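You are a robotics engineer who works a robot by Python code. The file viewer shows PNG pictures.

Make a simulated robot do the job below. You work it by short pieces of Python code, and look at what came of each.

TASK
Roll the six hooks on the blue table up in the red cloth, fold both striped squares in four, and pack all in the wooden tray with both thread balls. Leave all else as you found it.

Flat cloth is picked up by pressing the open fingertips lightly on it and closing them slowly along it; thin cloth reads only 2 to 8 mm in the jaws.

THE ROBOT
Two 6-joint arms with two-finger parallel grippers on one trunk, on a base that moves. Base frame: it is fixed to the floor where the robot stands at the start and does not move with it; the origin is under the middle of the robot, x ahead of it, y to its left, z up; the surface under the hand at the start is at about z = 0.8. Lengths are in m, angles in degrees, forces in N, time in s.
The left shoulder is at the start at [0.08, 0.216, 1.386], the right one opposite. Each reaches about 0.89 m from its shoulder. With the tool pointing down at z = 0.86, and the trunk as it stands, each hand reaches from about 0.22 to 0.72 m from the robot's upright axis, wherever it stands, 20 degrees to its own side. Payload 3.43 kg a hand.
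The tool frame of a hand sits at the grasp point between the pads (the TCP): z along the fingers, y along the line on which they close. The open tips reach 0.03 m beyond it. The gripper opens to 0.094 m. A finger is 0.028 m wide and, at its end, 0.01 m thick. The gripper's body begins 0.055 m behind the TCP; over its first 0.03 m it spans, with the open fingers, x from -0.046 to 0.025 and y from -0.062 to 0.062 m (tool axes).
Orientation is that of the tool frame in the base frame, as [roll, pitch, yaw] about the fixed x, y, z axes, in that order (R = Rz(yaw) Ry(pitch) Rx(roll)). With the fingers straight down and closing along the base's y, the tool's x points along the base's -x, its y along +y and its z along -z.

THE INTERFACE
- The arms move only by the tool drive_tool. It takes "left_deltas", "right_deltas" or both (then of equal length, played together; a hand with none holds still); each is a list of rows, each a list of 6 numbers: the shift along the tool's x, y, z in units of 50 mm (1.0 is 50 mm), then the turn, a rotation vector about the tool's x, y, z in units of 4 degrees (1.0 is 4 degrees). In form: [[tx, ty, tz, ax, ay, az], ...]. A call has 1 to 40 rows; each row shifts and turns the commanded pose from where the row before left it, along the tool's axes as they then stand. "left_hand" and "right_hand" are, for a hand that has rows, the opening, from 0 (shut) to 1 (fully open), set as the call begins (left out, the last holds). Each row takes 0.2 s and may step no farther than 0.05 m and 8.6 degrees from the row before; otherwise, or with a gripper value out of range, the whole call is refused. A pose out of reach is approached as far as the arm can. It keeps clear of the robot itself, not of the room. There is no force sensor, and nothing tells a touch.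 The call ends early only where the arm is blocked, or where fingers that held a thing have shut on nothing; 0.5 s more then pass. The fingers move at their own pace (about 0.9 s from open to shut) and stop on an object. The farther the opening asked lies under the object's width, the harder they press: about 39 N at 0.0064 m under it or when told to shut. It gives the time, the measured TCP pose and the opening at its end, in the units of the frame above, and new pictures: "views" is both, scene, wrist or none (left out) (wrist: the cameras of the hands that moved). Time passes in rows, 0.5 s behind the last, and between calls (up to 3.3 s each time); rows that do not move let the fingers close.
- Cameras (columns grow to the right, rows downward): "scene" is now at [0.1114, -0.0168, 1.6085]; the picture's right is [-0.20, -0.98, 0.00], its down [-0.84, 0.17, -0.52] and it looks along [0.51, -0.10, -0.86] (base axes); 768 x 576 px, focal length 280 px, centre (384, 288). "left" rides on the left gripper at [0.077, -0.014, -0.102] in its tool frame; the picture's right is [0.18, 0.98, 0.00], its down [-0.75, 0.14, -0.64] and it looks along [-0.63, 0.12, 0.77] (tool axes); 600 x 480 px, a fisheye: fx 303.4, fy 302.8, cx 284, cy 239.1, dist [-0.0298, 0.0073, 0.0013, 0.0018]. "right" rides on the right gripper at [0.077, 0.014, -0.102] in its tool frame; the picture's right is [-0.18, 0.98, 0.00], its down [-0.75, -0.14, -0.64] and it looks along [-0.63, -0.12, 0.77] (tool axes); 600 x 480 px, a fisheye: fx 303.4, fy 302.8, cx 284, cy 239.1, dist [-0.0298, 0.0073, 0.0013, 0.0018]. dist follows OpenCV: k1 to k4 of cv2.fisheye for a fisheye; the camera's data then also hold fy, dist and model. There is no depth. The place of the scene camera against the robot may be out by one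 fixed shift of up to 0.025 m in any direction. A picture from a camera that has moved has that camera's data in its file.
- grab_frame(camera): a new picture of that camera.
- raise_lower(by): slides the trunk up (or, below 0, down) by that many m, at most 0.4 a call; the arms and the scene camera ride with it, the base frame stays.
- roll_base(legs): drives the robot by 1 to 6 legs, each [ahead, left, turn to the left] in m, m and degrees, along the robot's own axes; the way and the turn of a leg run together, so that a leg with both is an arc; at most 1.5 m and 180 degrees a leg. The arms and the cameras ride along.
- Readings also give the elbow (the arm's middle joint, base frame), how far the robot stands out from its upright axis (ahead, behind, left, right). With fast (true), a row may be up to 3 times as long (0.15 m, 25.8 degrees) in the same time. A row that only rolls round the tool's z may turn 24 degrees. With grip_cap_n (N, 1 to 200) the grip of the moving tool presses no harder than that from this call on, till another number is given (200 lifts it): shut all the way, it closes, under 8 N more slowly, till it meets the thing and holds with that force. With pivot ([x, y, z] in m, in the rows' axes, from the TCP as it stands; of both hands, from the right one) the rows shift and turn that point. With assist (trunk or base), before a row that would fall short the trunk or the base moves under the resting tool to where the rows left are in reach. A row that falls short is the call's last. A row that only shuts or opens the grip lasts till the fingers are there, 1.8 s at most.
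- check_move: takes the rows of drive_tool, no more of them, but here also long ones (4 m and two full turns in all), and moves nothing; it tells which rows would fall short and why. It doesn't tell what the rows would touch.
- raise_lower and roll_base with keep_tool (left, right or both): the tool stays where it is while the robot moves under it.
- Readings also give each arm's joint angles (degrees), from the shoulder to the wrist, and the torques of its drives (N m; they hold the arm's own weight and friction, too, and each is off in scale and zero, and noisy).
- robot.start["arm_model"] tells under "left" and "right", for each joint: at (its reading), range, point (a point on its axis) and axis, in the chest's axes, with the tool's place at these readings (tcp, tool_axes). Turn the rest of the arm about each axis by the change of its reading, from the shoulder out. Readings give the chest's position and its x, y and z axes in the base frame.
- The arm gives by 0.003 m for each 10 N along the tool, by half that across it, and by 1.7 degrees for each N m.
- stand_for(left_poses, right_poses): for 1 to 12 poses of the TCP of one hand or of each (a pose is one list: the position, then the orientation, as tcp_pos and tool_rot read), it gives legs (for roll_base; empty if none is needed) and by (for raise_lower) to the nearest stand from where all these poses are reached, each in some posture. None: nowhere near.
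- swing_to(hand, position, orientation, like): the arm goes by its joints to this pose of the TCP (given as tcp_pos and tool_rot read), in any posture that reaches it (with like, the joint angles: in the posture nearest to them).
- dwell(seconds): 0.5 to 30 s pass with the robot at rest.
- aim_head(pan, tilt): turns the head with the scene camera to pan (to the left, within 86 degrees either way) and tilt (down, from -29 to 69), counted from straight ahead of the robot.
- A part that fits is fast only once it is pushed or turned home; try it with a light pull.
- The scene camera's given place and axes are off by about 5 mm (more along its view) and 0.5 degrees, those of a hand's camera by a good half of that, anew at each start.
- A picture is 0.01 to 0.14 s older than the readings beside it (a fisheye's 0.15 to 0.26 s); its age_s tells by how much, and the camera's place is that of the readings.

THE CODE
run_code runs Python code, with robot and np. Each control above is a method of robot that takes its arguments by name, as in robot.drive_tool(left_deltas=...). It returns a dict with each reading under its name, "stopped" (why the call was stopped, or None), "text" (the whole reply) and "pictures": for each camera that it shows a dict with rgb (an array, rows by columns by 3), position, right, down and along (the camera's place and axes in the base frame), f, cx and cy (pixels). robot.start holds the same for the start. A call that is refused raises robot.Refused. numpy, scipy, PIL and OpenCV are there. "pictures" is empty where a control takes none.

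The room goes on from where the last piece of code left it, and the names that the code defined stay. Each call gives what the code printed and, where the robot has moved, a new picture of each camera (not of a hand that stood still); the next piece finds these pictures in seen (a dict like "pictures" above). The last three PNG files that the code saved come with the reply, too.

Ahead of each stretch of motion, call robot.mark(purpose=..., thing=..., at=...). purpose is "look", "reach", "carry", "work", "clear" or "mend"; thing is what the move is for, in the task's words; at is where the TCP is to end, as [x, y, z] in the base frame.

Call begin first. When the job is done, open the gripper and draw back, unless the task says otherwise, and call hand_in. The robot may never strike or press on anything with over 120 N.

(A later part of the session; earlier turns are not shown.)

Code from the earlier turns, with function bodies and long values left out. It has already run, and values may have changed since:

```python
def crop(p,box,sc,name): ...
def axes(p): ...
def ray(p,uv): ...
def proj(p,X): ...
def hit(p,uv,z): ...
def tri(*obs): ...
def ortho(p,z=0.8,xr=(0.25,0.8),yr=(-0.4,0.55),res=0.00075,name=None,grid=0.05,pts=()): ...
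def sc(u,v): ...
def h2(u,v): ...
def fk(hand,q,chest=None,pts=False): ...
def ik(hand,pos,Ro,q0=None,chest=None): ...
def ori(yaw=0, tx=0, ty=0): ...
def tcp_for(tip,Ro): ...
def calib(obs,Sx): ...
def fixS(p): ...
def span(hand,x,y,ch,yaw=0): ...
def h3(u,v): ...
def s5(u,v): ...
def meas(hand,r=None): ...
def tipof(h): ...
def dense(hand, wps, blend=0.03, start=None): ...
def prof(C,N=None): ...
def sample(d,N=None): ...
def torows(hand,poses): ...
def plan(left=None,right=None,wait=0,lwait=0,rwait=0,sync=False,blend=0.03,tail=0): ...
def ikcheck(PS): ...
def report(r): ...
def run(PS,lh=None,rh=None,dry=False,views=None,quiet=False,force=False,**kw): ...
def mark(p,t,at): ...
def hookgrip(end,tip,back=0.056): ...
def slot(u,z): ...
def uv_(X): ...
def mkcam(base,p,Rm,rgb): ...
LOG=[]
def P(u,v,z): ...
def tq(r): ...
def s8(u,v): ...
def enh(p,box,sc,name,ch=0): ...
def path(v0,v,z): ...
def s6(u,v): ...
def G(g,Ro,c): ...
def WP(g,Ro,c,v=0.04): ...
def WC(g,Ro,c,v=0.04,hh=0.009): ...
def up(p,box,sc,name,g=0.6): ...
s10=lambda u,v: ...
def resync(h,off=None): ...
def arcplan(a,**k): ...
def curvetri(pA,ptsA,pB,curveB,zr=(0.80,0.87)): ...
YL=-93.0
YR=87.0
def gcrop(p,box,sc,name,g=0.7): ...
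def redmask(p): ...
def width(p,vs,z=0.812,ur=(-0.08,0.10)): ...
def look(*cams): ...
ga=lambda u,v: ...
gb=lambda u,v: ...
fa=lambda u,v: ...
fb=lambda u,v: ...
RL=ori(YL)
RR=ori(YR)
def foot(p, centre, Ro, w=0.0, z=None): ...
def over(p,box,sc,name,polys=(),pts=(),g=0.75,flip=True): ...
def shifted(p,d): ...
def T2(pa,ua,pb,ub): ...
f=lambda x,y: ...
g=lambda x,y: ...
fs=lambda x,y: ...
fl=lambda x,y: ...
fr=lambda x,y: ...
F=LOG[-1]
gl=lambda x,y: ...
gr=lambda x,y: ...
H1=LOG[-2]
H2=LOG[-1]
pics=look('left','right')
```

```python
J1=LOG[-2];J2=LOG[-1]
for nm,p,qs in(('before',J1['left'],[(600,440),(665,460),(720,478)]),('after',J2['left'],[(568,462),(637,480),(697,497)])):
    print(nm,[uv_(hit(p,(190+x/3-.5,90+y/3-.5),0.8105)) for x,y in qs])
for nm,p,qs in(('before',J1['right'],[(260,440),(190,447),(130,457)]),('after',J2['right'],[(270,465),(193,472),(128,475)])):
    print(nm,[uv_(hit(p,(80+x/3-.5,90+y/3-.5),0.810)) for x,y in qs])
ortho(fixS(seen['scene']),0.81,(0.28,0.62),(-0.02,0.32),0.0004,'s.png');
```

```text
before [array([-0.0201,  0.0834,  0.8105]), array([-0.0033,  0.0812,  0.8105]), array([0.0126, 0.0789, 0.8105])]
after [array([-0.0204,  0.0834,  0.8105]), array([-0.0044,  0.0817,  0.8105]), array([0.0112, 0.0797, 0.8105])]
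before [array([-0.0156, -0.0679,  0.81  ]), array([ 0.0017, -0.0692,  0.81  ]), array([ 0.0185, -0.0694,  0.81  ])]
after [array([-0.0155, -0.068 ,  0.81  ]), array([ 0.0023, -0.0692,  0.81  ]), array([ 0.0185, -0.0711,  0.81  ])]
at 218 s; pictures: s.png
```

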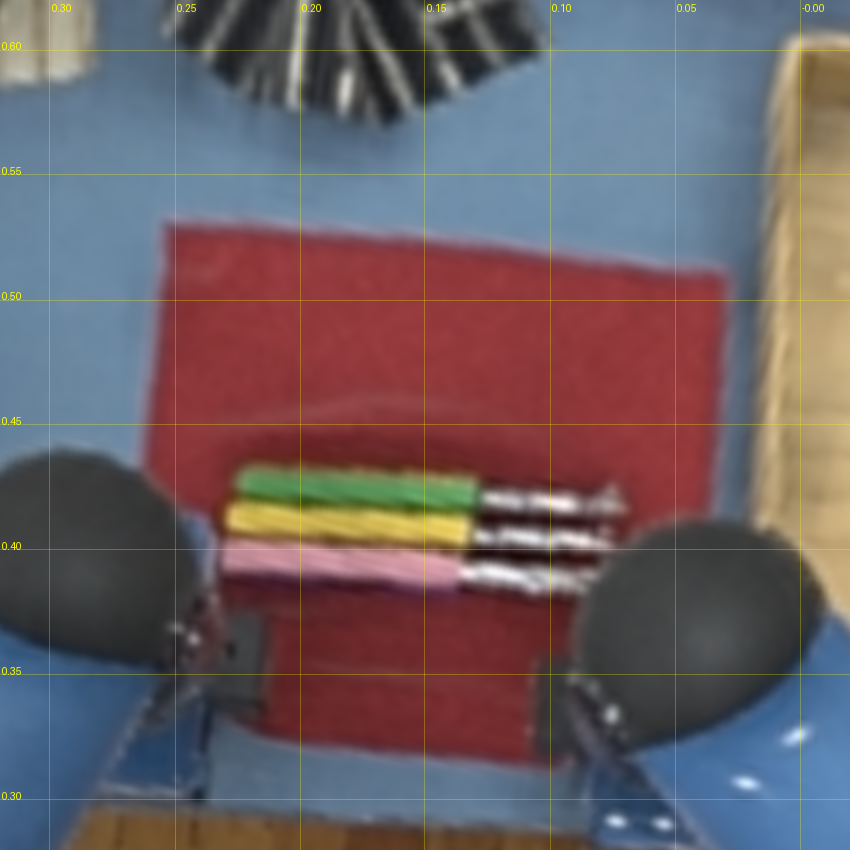

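```python
mark('work','red cloth',P(0.007,0.102,0.836))
oL=lambda t:ori(YL,t);oR=lambda t:ori(YR,t)
PS=plan(left=[(P(-0.070,0.1005,0.826),oL(0),0.014),(P(-0.050,0.101,0.849),oL(5),0.014),(P(-0.025,0.1015,0.855),oL(14),0.014),(P(-0.004,0.102,0.848),oL(26),0.012),(P(0.007,0.102,0.836),oL(35),0.008)],
        right=[(P(-0.076,-0.0855,0.829),oR(0),0.014),(P(-0.054,-0.086,0.854),oR(5),0.014),(P(-0.024,-0.0865,0.861),oR(14),0.014),(P(0.002,-0.087,0.851),oR(26),0.012),(P(0.015,-0.087,0.836),oR(35),0.008)],sync=True,blend=0.012)
r=run(PS)
pics=look('scene','left','right')
over(pics['left'],(130,50,460,290),3,'l.png',flip=False)
over(pics['right'],(120,60,450,300),3,'r.png',flip=False)
ortho(fixS(pics['scene']),0.82,(0.28,0.62),(-0.02,0.32),0.0004,'s.png');
```

```text
13 rows
left tip [0.4244 0.2448 0.8366] err mm [-0.1  0.9  0.7] deg 0.3 w 0.0017 q [-13.4, 17.0, 0.0, 54.5, 8.1, -105.4, -79.7]
right tip [0.4223 0.0549 0.8346] err mm [-0.1  0.1 -1.4] deg 0.1 w 0.002 q [-18.6, 19.4, 0.0, 50.4, 10.8, -103.1, -69.2]
t 221.6 stopped None chest [0.0591, 0.1301, 1.5011]
at 222 s; pictures: scene, right, left, l.png, r.png, s.png
```

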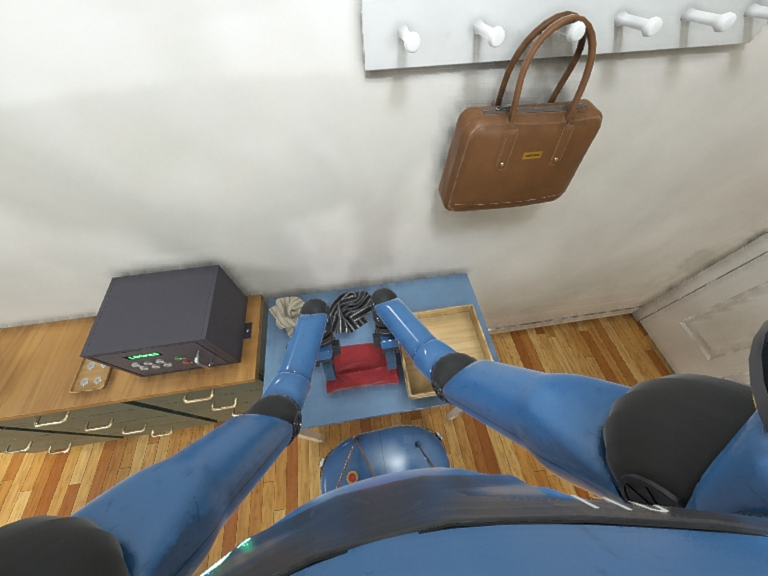

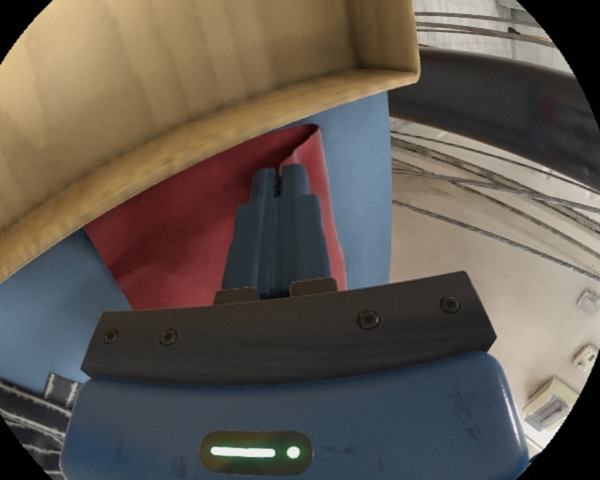

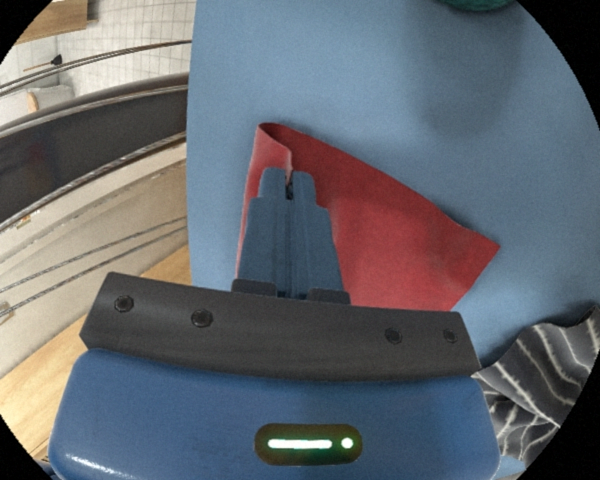

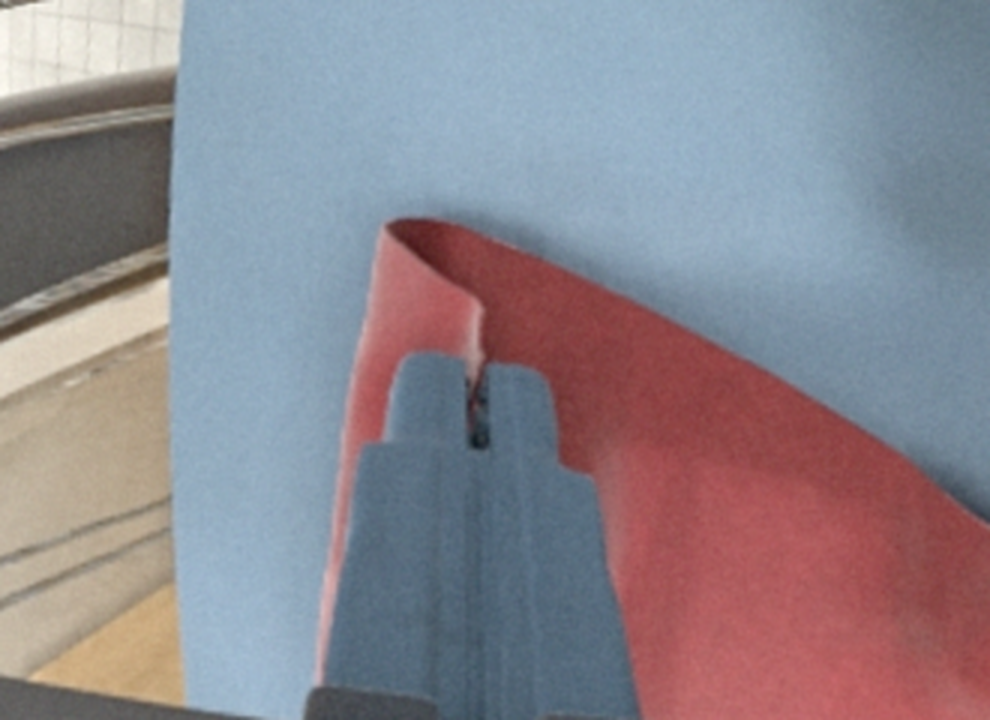

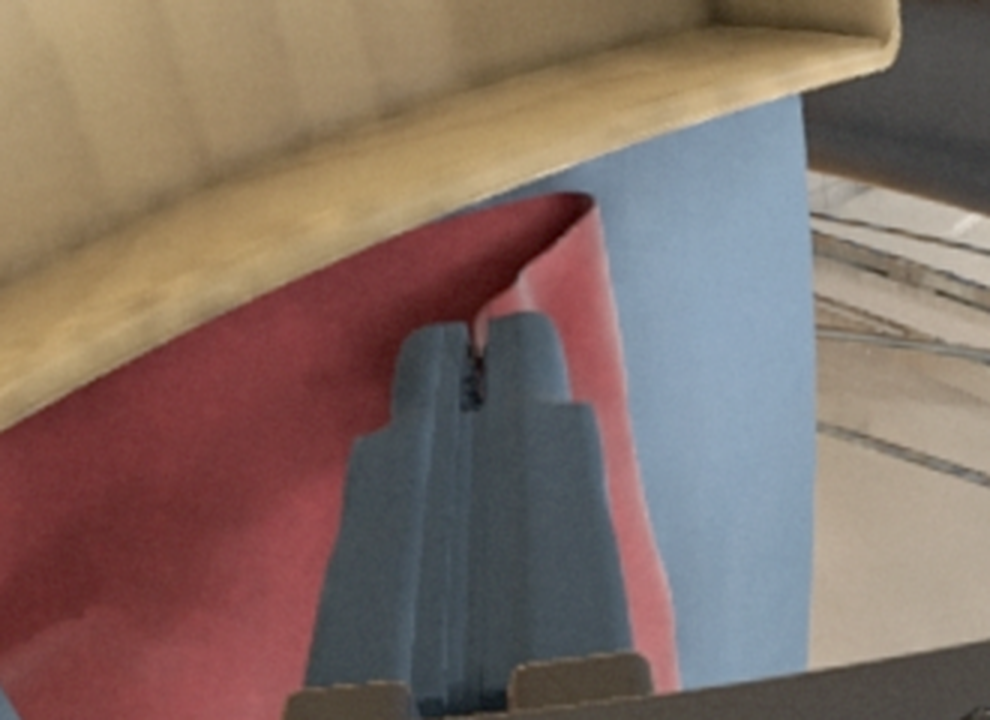

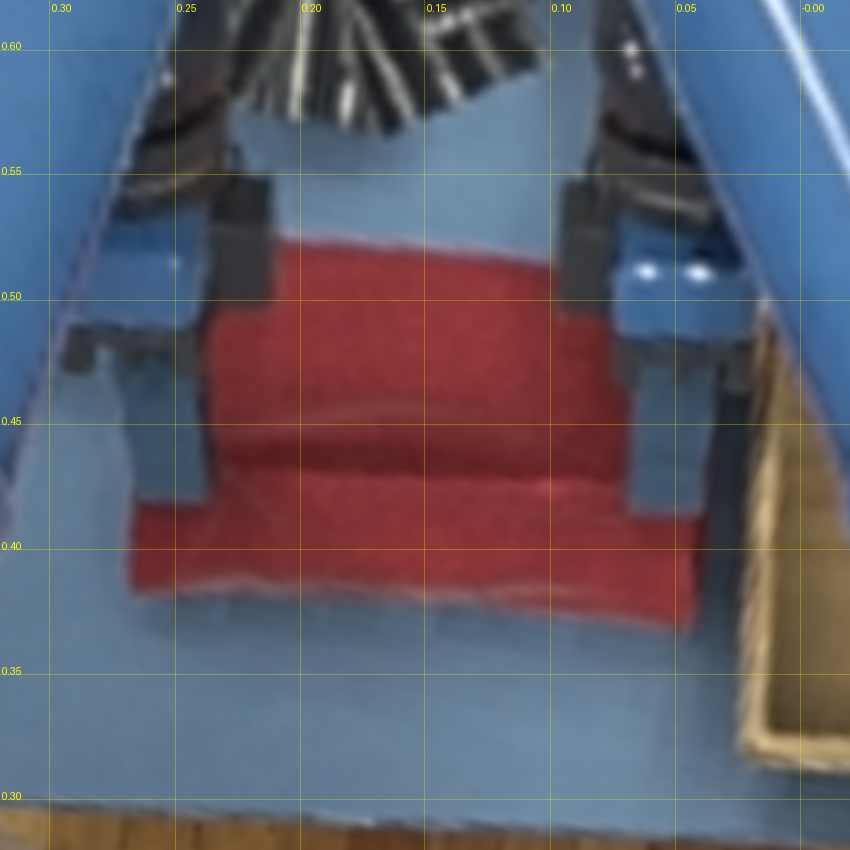

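```python
mark('work','red cloth',P(0.013,0.102,0.83))
run(plan(left=[(P(0.0135,0.102,0.829),oL(40),0.005)],right=[(P(0.026,-0.087,0.828),oR(40),0.005)],sync=True),quiet=True)
mark('reach','red cloth',P(0.108,0.100,0.822))
PS=plan(left=[(P(0.030,0.102,0.824),oL(34),0.008),(P(0.06,0.101,0.832),oL(20),0.02),(P(0.108,0.100,0.822),oL(0),0.02)],
        right=[(P(0.042,-0.087,0.823),oR(34),0.008),(P(0.066,-0.087,0.832),oR(20),0.02),(P(0.104,-0.087,0.824),oR(0),0.02)],sync=True,wait=2,blend=0.012)
r=run(PS,lh=0.022,rh=0.022)
pics=look('scene','left','right')
over(pics['left'],(40,80,370,320),3,'l.png',flip=False)
over(pics['right'],(200,80,530,320),3,'r.png',flip=False)
ortho(fixS(pics['scene']),0.82,(0.28,0.62),(-0.02,0.32),0.0004,'s.png');
```

```text
10 rows
left tip [0.5258 0.2375 0.8229] err mm [0.7 0.9 0.9] deg 0.1 w 0.0216 q [-15.6, 9.2, 0.0, 70.9, 0.0, -80.0, -77.2]
right tip [0.512  0.0501 0.823 ] err mm [ 0.7 -0.1 -1. ] deg 0.2 w 0.0218 q [-19.9, 8.3, 0.0, 72.1, 0.1, -80.2, -67.1]
t 226.8 stopped None chest [0.0597, 0.1299, 1.5011]
at 227 s; pictures: scene, right, left, l.png, r.png, s.png
```

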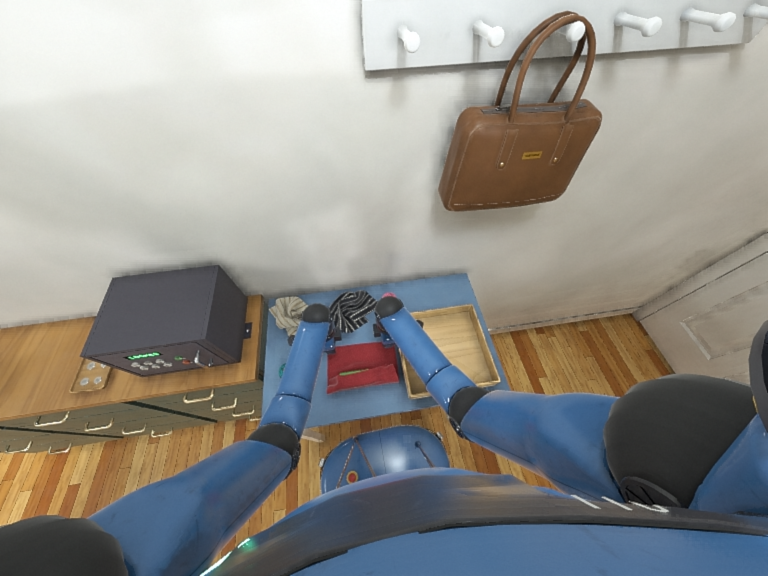

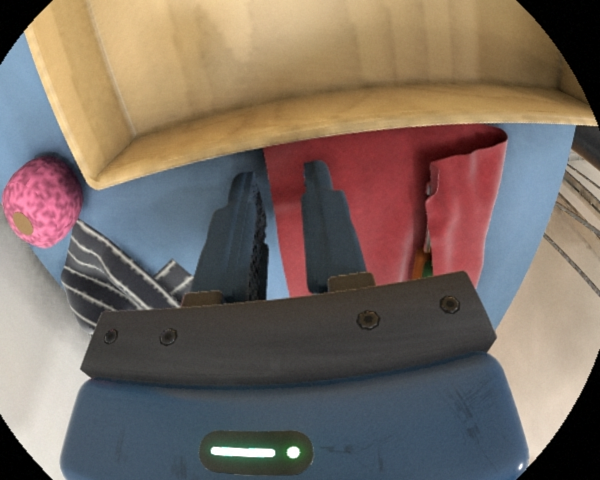

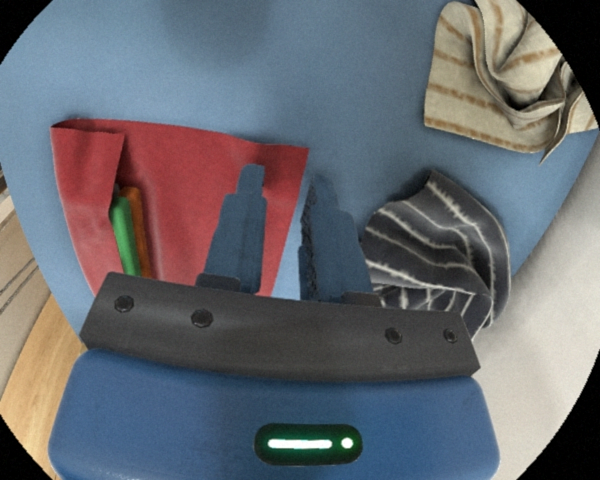

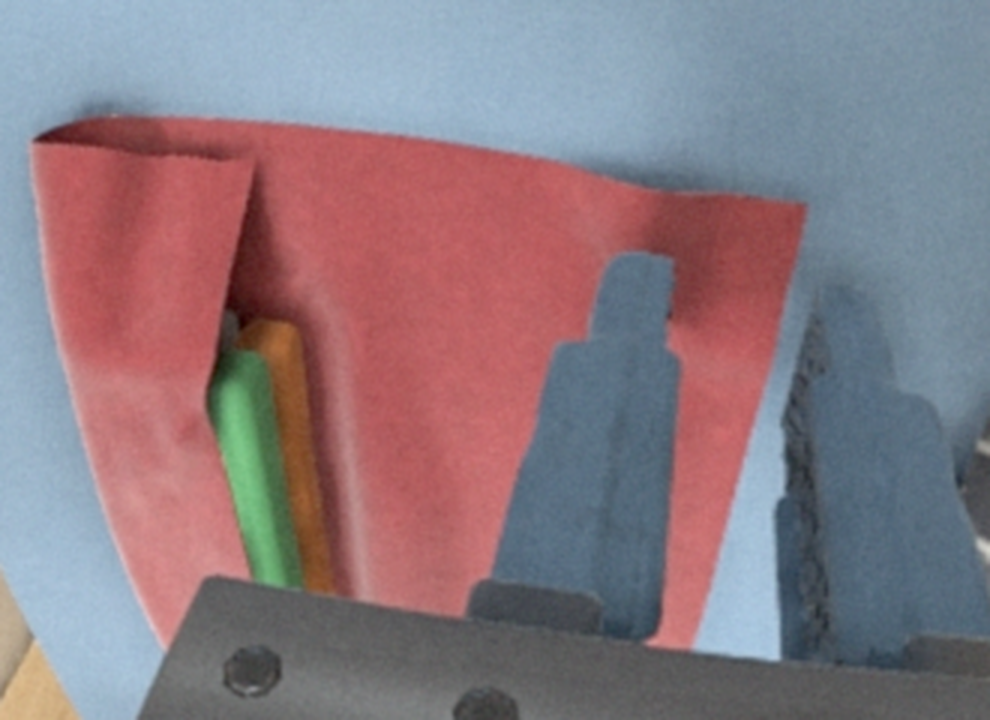

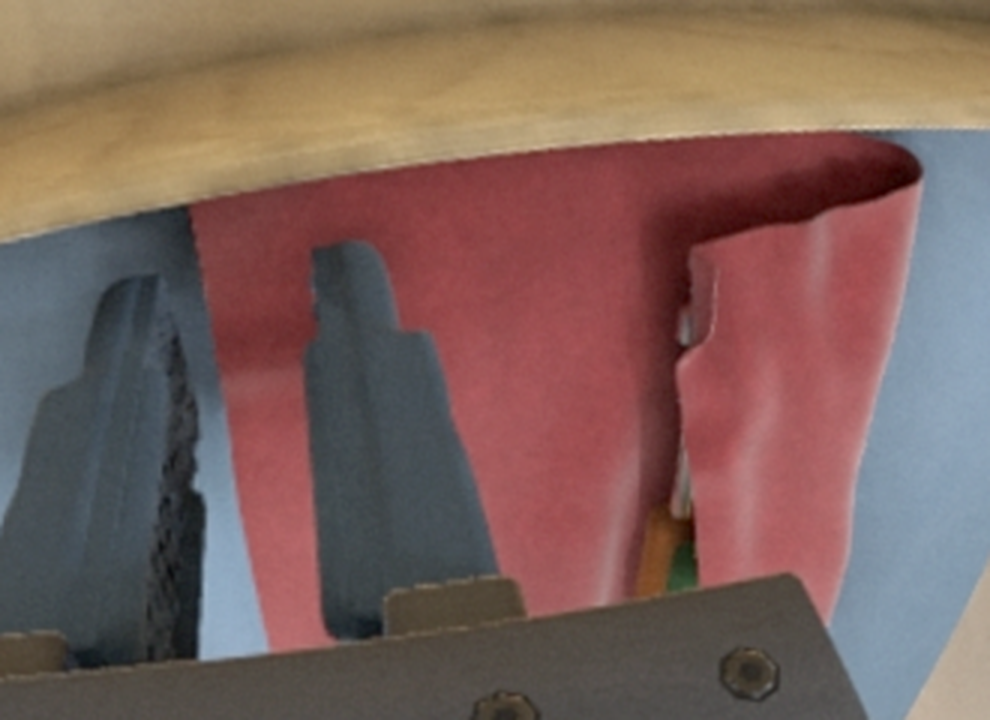

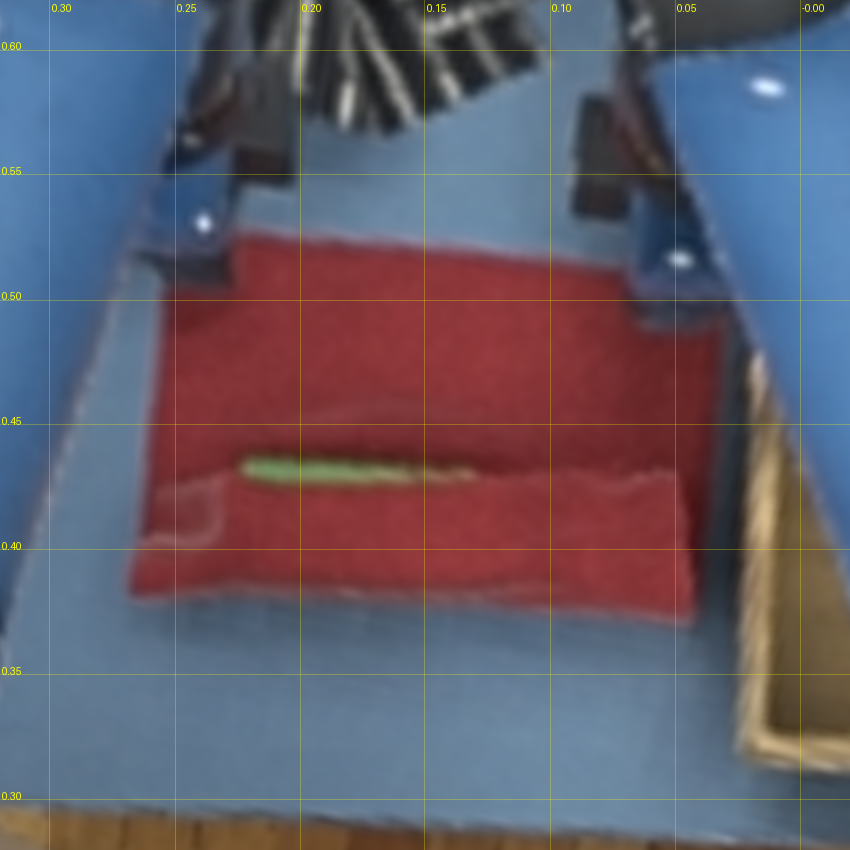

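```python
K1=LOG[-2];K2=LOG[-1]
print('Lcorner',T2(K1['left'],(500.5,247),K2['left'],(309,148.5)))
print('L',[uv_(hit(K2['left'],q,0.8025)) for q in[(308.5,148.5),(302,180),(295,212),(283,255),(271,295)]])
print('R',[uv_(hit(K2['right'],q,0.8025)) for q in[(263.5,149),(268,176),(273,202),(281,250),(290,295)]])
for X,e in curvetri(K2['right'],[(263.5,149),(268,176),(273,202),(281,250)],K1['right'],[(78,220),(85,232),(98,252),(114,279),(133,308)],zr=(0.79,0.83)): print(uv_(X),round(e,1))
print('inner hem L',T2(K2['left'],(124.5,133),fixS(K2['scene']),proj(fixS(K2['scene']),[0.428,0.258,0.82])+.5))
print('near fold',uv_(hit(K2['left'],(51,127),0.812)),uv_(hit(K2['right'],(507.5,138),0.812)))
```

```text
Lcorner (array([0.1186, 0.1189, 0.8041]), array([0.2, 0.2]))
L [array([0.119 , 0.1183, 0.8025]), array([0.1198, 0.0983, 0.8025]), array([0.1205, 0.0756, 0.8025]), array([0.12  , 0.039 , 0.8025]), array([ 0.1187, -0.0053,  0.8025])]
R [array([ 0.1128, -0.1028,  0.8025]), array([ 0.114 , -0.0858,  0.8025]), array([ 0.1148, -0.0678,  0.8025]), array([ 0.1174, -0.0286,  0.8025]), array([0.1196, 0.0202, 0.8025])]
[ 0.1098 -0.1109  0.8225] 0.0
[ 0.1132 -0.0884  0.8075] 0.0
[ 0.1136 -0.0722  0.8095] 0.0
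[ 0.1126 -0.0527  0.8295] 19.1
inner hem L (array([0.0143, 0.1171, 0.8063]), array([1.4, 1.4]))
near fold [-0.0358  0.1207  0.812 ] [-0.0336 -0.0993  0.812 ]
at 227 s; pictures: none, as the robot has not moved
```

```python
mark('reach','red cloth',P(0.103,0.101,0.801))
run(plan(left=[(P(0.1118,0.101,0.810),oL(2),0.012),(P(0.1118,0.101,0.7996),oL(2.5),0.006)],right=[(P(0.1065,-0.089,0.812),oR(1),0.012),(P(0.1065,-0.089,0.8020),oR(1.5),0.006)],sync=True,blend=0.004),quiet=True)
r=run(plan(left=[(P(0.1030,0.101,0.7996),oL(2.5),0.004)],right=[(P(0.0980,-0.089,0.8020),oR(1.5),0.004)],sync=True,tail=1),lh=0,rh=0,grip_cap_n=18)
pics=look('left','right')
over(pics['left'],(40,80,370,320),3,'l.png',flip=False)
over(pics['right'],(200,80,530,320),3,'r.png',flip=False)
```

```text
5 rows
left tip [0.5198 0.239  0.8009] err mm [-0.4  1.   1.3] deg 0.3 w 0.0053 q [-15.4, 11.4, 0.0, 63.6, 0.4, -77.4, -77.6]
right tip [0.5054 0.0489 0.8021] err mm [0.2 0.5 0.1] deg 0.2 w 0.0017 q [-19.9, 9.5, 0.0, 66.4, 0.5, -77.3, -67.3]
t 229.6 stopped None chest [0.0588, 0.13, 1.5012]
at 230 s; pictures: scene, right, left, l.png, r.png
```

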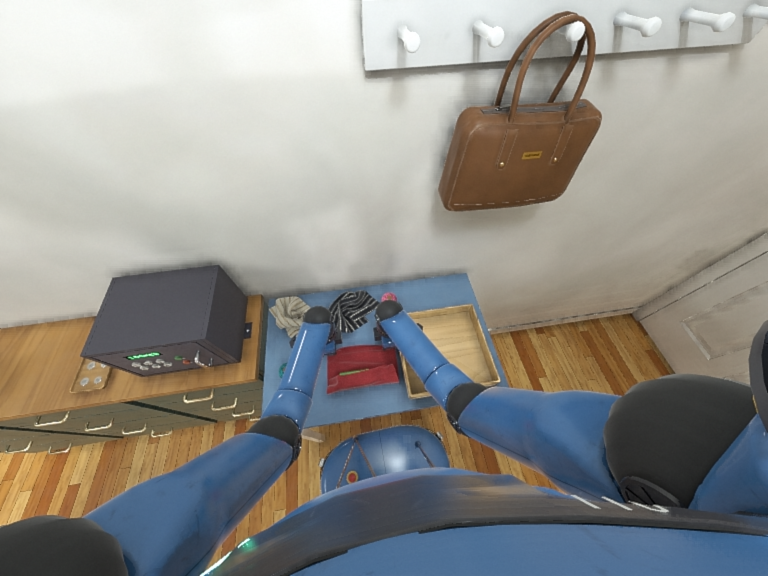

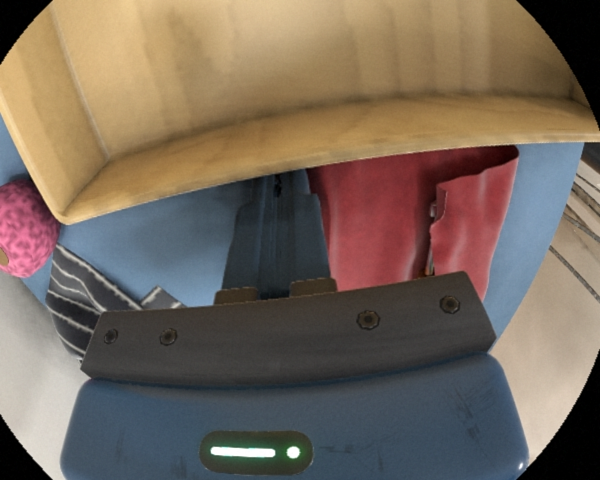

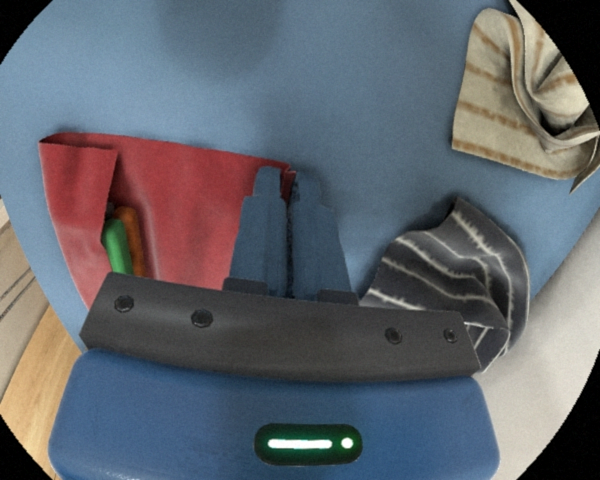

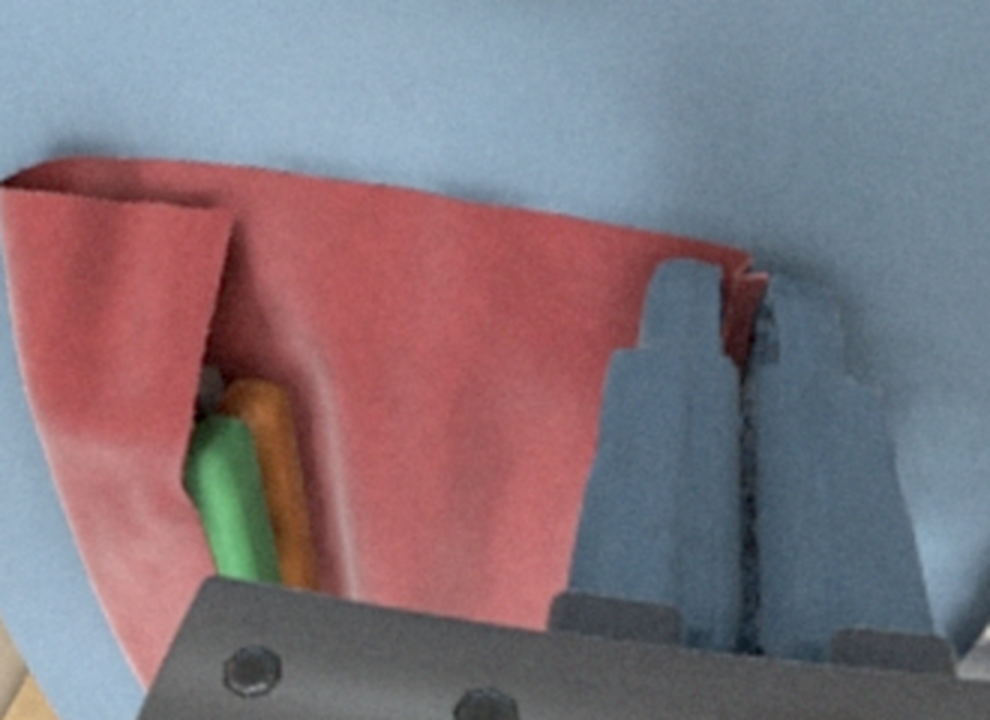

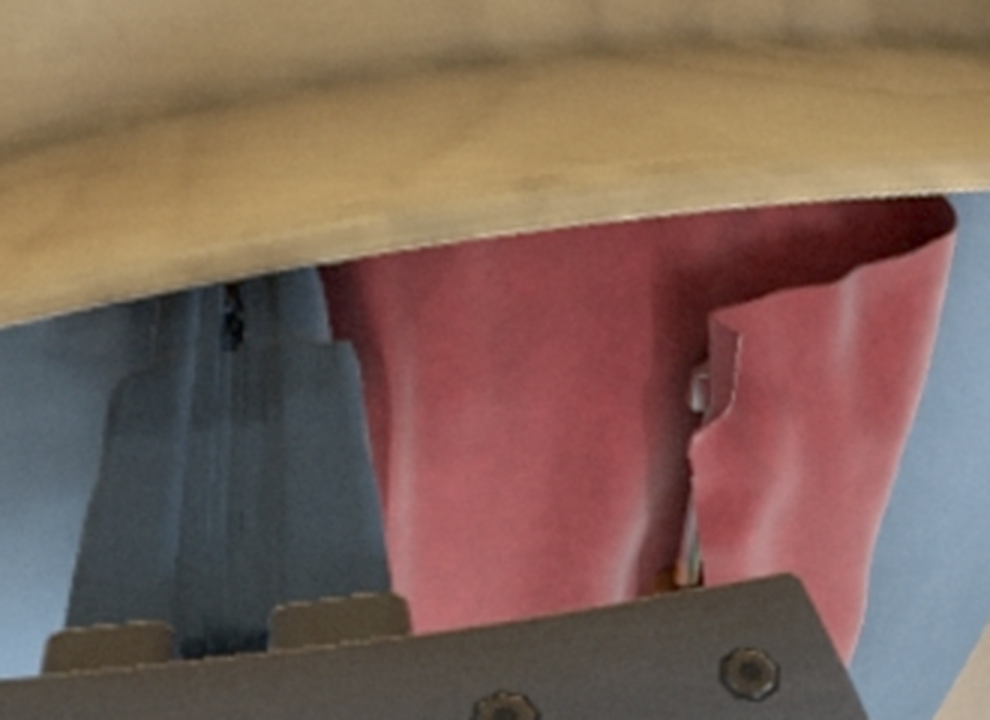

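```python
mark('work','red cloth',P(-0.034,0.102,0.836))
PS=plan(left=[(P(0.096,0.101,0.828),oL(0),0.016),(P(0.072,0.1015,0.859),oL(-3),0.018),(P(0.025,0.102,0.879),oL(-10),0.018),(P(-0.016,0.102,0.866),oL(-20),0.015),(P(-0.035,0.103,0.838),oL(-28),0.010)],
        right=[(P(0.092,-0.089,0.828),oR(0),0.016),(P(0.070,-0.0885,0.858),oR(-3),0.018),(P(0.025,-0.088,0.878),oR(-10),0.018),(P(-0.016,-0.0875,0.865),oR(-20),0.015),(P(-0.035,-0.087,0.837),oR(-28),0.010)],sync=True,blend=0.018)
r=run(PS)
pics=look('scene','left','right')
over(pics['left'],(180,80,510,320),3,'l.png',flip=False)
over(pics['right'],(70,80,400,320),3,'r.png',flip=False)
ortho(fixS(pics['scene']),0.82,(0.28,0.62),(-0.02,0.32),0.0004,'s.png');
```

```text
14 rows
left tip [0.3826 0.2472 0.8384] err mm [0.1 0.1 0.4] deg 0.3 w 0.0062 q [-36.3, -27.2, 0.0, 102.6, -20.0, -53.7, -47.9]
right tip [0.3725 0.0583 0.8363] err mm [ 0.   0.8 -0.7] deg 0.1 w 0.0017 q [-49.5, -23.6, 0.0, 100.0, -24.4, -59.7, -28.2]
t 232.9 stopped None chest [0.0592, 0.1302, 1.5011]
at 233 s; pictures: scene, right, left, l.png, r.png, s.png
```

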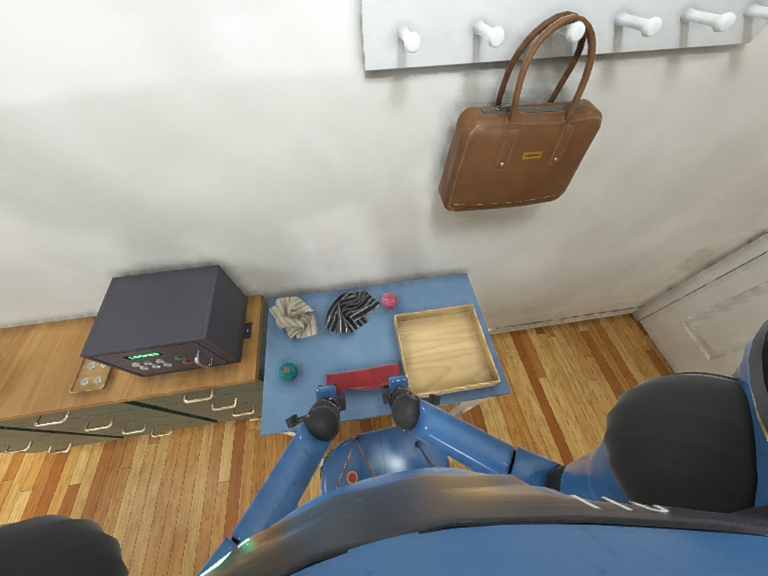

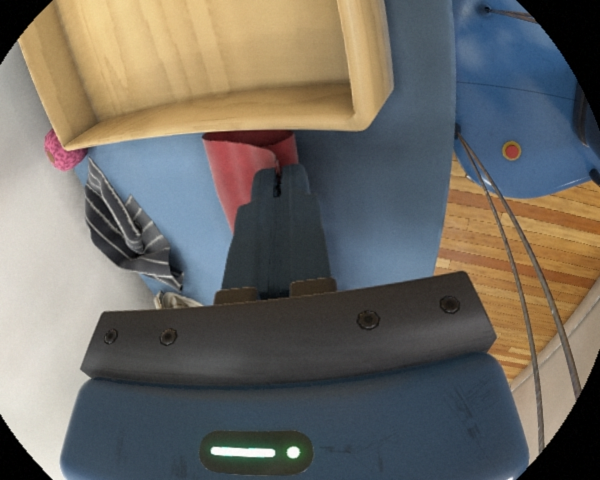

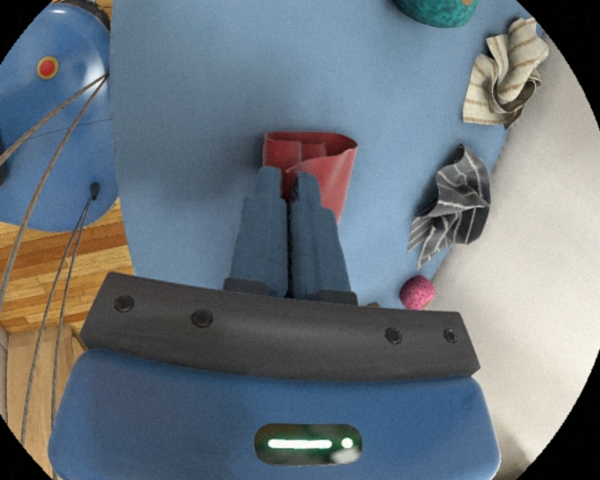

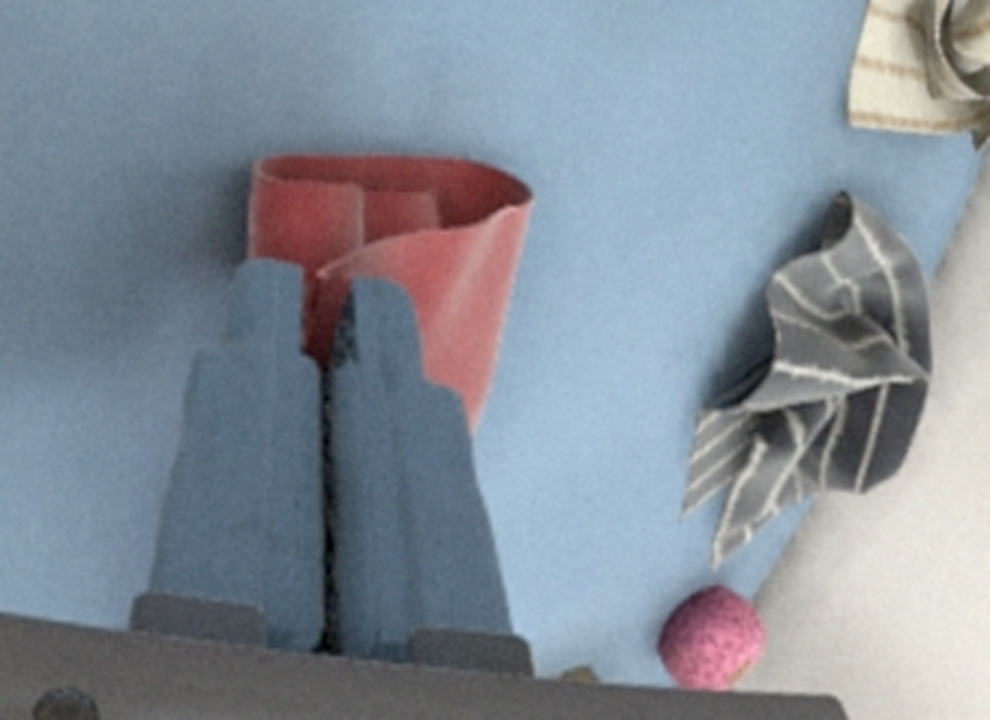

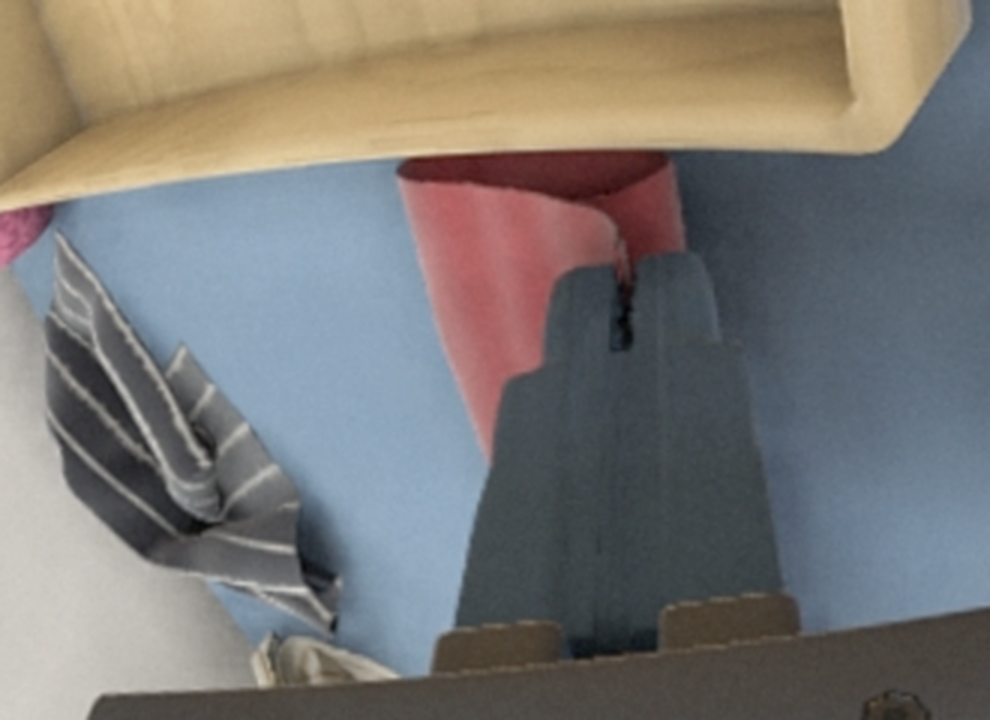

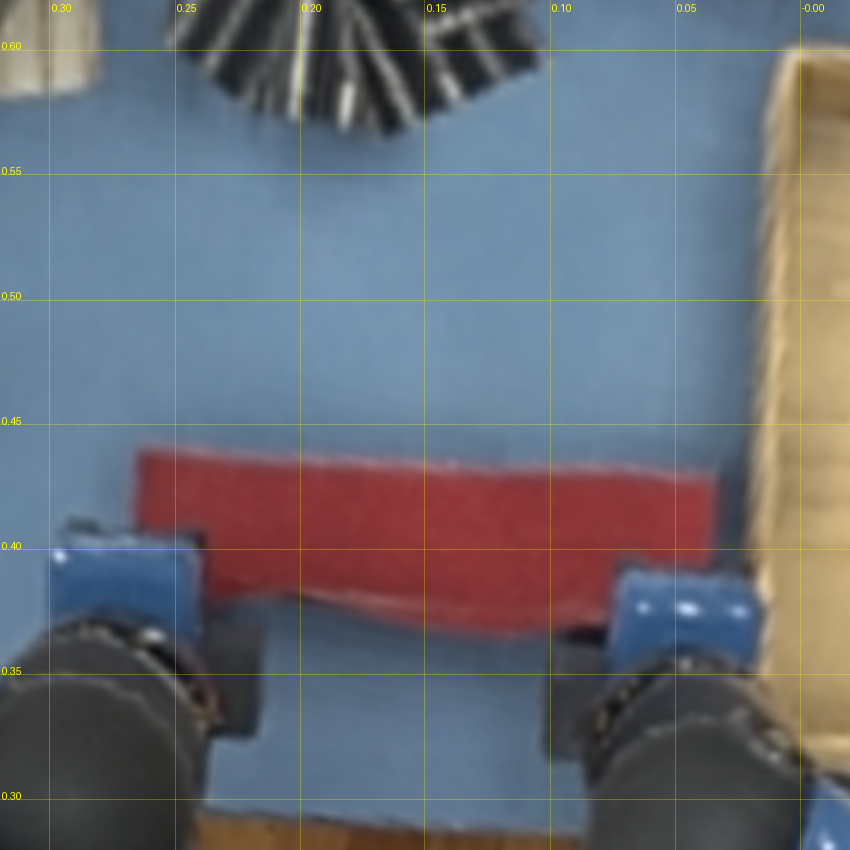

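```python
mark('work','red cloth',P(-0.05,0.104,0.816))
PS=plan(left=[(P(-0.047,0.104,0.829),oL(-28),0.005),(P(-0.052,0.1045,0.816),oL(-28),0.005)],
        right=[(P(-0.048,-0.0875,0.829),oR(-28),0.005),(P(-0.054,-0.088,0.816),oR(-28),0.005)],sync=True,blend=0.006)
r=run(PS)
pics=look('scene','left','right')
over(pics['left'],(180,80,510,320),3,'l.png',flip=False)
over(pics['right'],(70,80,400,320),3,'r.png',flip=False)
ortho(fixS(pics['scene']),0.82,(0.28,0.62),(-0.02,0.32),0.0004,'s.png');
```

```text
7 rows
left tip [0.3653 0.2503 0.8169] err mm [-0.3  0.8  0.9] deg 0.3 w 0.0062 q [-39.3, -28.1, 0.0, 98.9, -22.5, -50.4, -42.5]
right tip [0.354  0.0576 0.8153] err mm [ 0.6  0.1 -0.7] deg 0.1 w 0.0017 q [-53.9, -24.1, 0.0, 96.3, -26.7, -57.7, -21.6]
t 234.9 stopped None chest [0.0593, 0.1301, 1.5011]
at 235 s; pictures: scene, right, left, l.png, r.png, s.png
```

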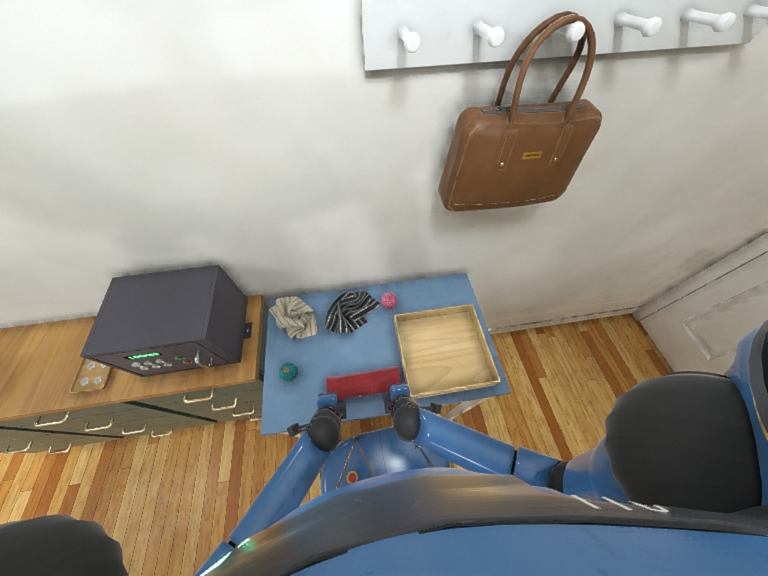

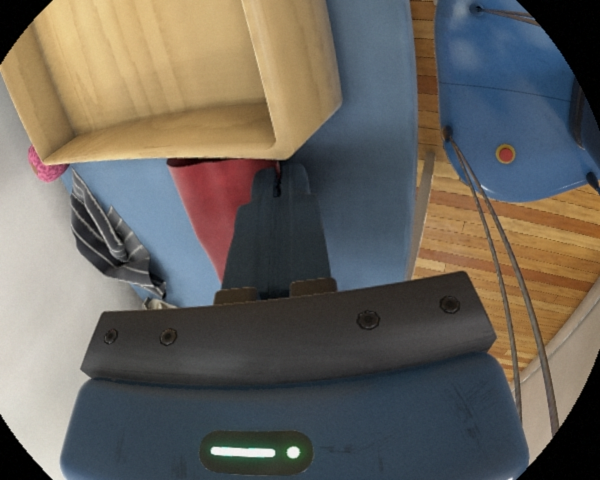

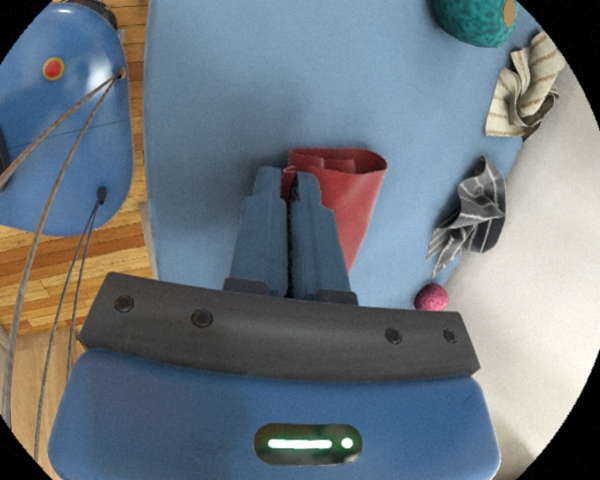

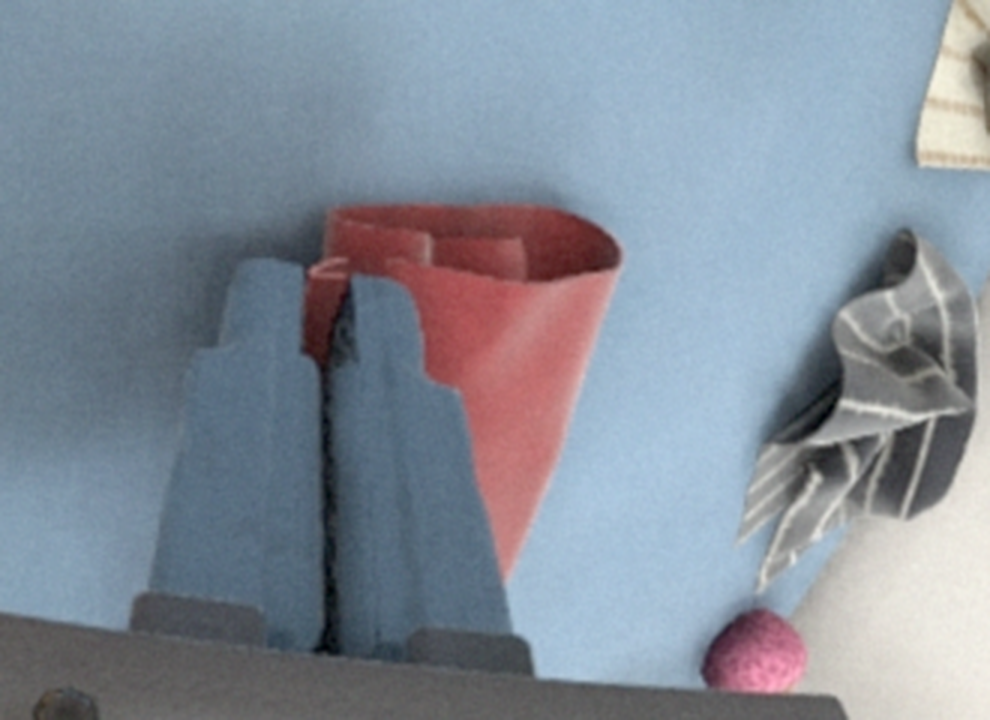

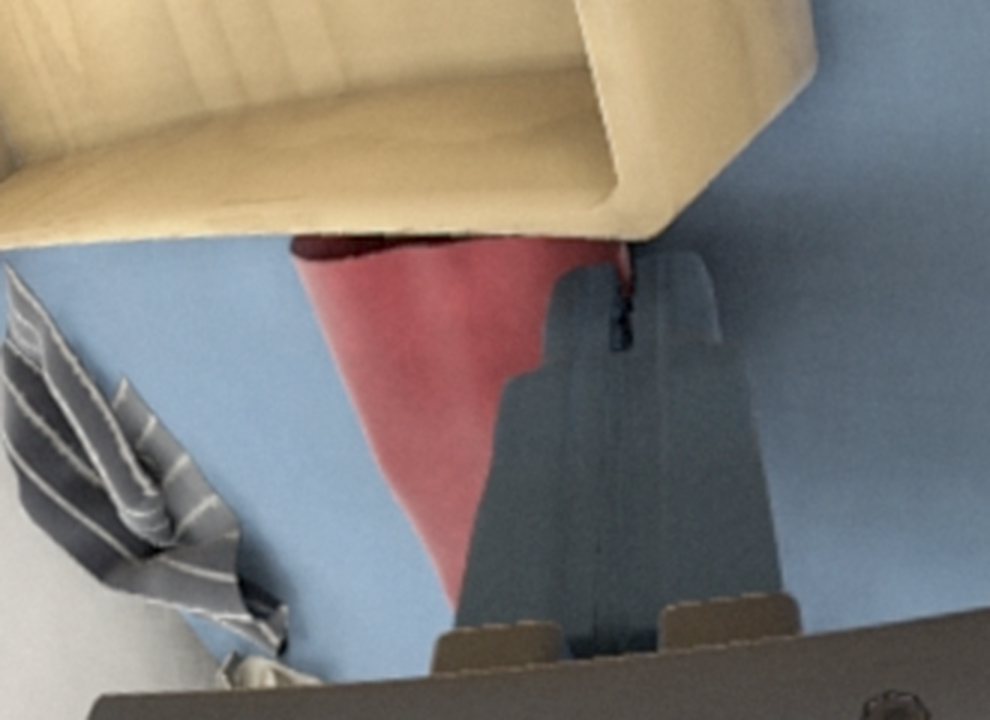

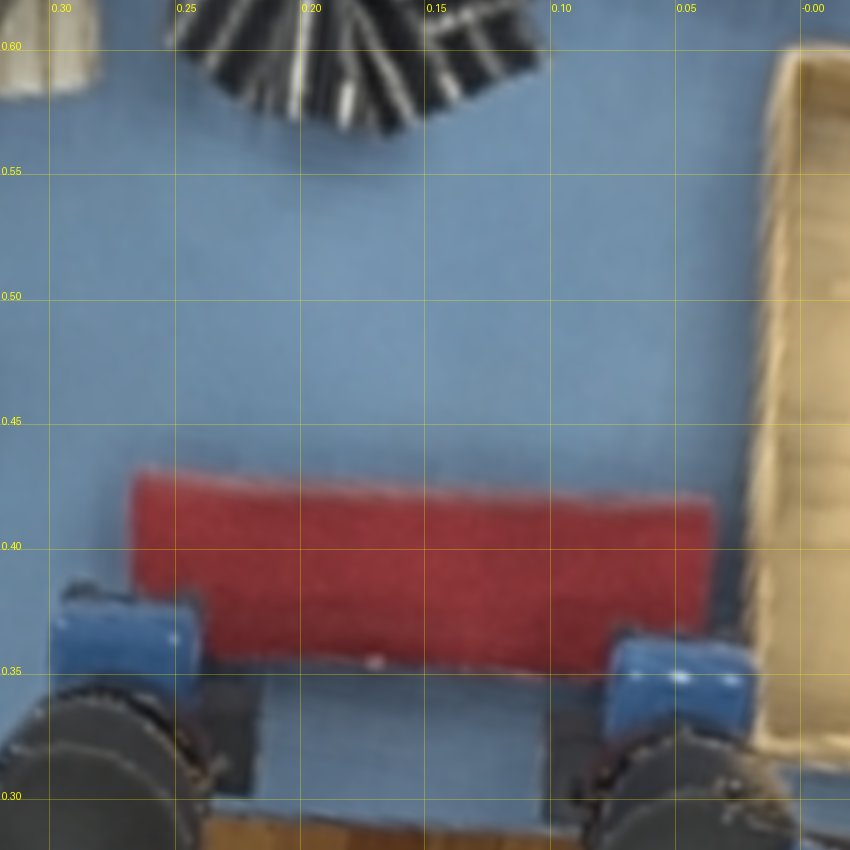

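```python
mark('work','red cloth',P(-0.056,0.104,0.806))
run(plan(left=[(P(-0.055,0.1045,0.807),oL(-8),0.005)],right=[(P(-0.057,-0.088,0.808),oR(-8),0.005)],sync=True),quiet=True)
mark('clear','red cloth',P(-0.085,0.104,0.87))
PS=plan(left=[(P(-0.060,0.1045,0.8040),oL(-2),0.004),(P(-0.085,0.1045,0.8035),oL(0),0.008),(P(-0.092,0.1045,0.83),oL(0),0.02),(P(-0.07,0.09,0.88),oL(0),0.03)],
        right=[(P(-0.062,-0.088,0.8052),oR(-2),0.004),(P(-0.087,-0.088,0.8047),oR(0),0.008),(P(-0.094,-0.086,0.83),oR(0),0.02),(P(-0.07,-0.06,0.88),oR(0),0.03)],sync=True,wait=1,blend=0.008)
r=run(PS,lh=0.013,rh=0.013)
pics=look('scene','left','right')
over(pics['left'],(180,60,510,300),3,'l.png',flip=False)
over(pics['right'],(70,60,400,300),3,'r.png',flip=False)
ortho(fixS(pics['scene']),0.82,(0.28,0.62),(-0.02,0.32),0.0004,'s.png');
```

```text
10 rows
left tip [0.3468 0.237  0.8807] err mm [-0.1  0.8  0.7] deg 0.1 w 0.0132 q [-27.7, -19.1, 0.0, 110.2, -0.1, -91.1, -65.4]
right tip [0.3389 0.086  0.8795] err mm [-0.  -0.4 -0.5] deg 0.3 w 0.0126 q [-40.5, -14.6, 0.0, 106.5, 0.2, -91.8, -46.7]
t 239.2 stopped None chest [0.0594, 0.1301, 1.5011]
at 239 s; pictures: scene, right, left, l.png, r.png, s.png
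```

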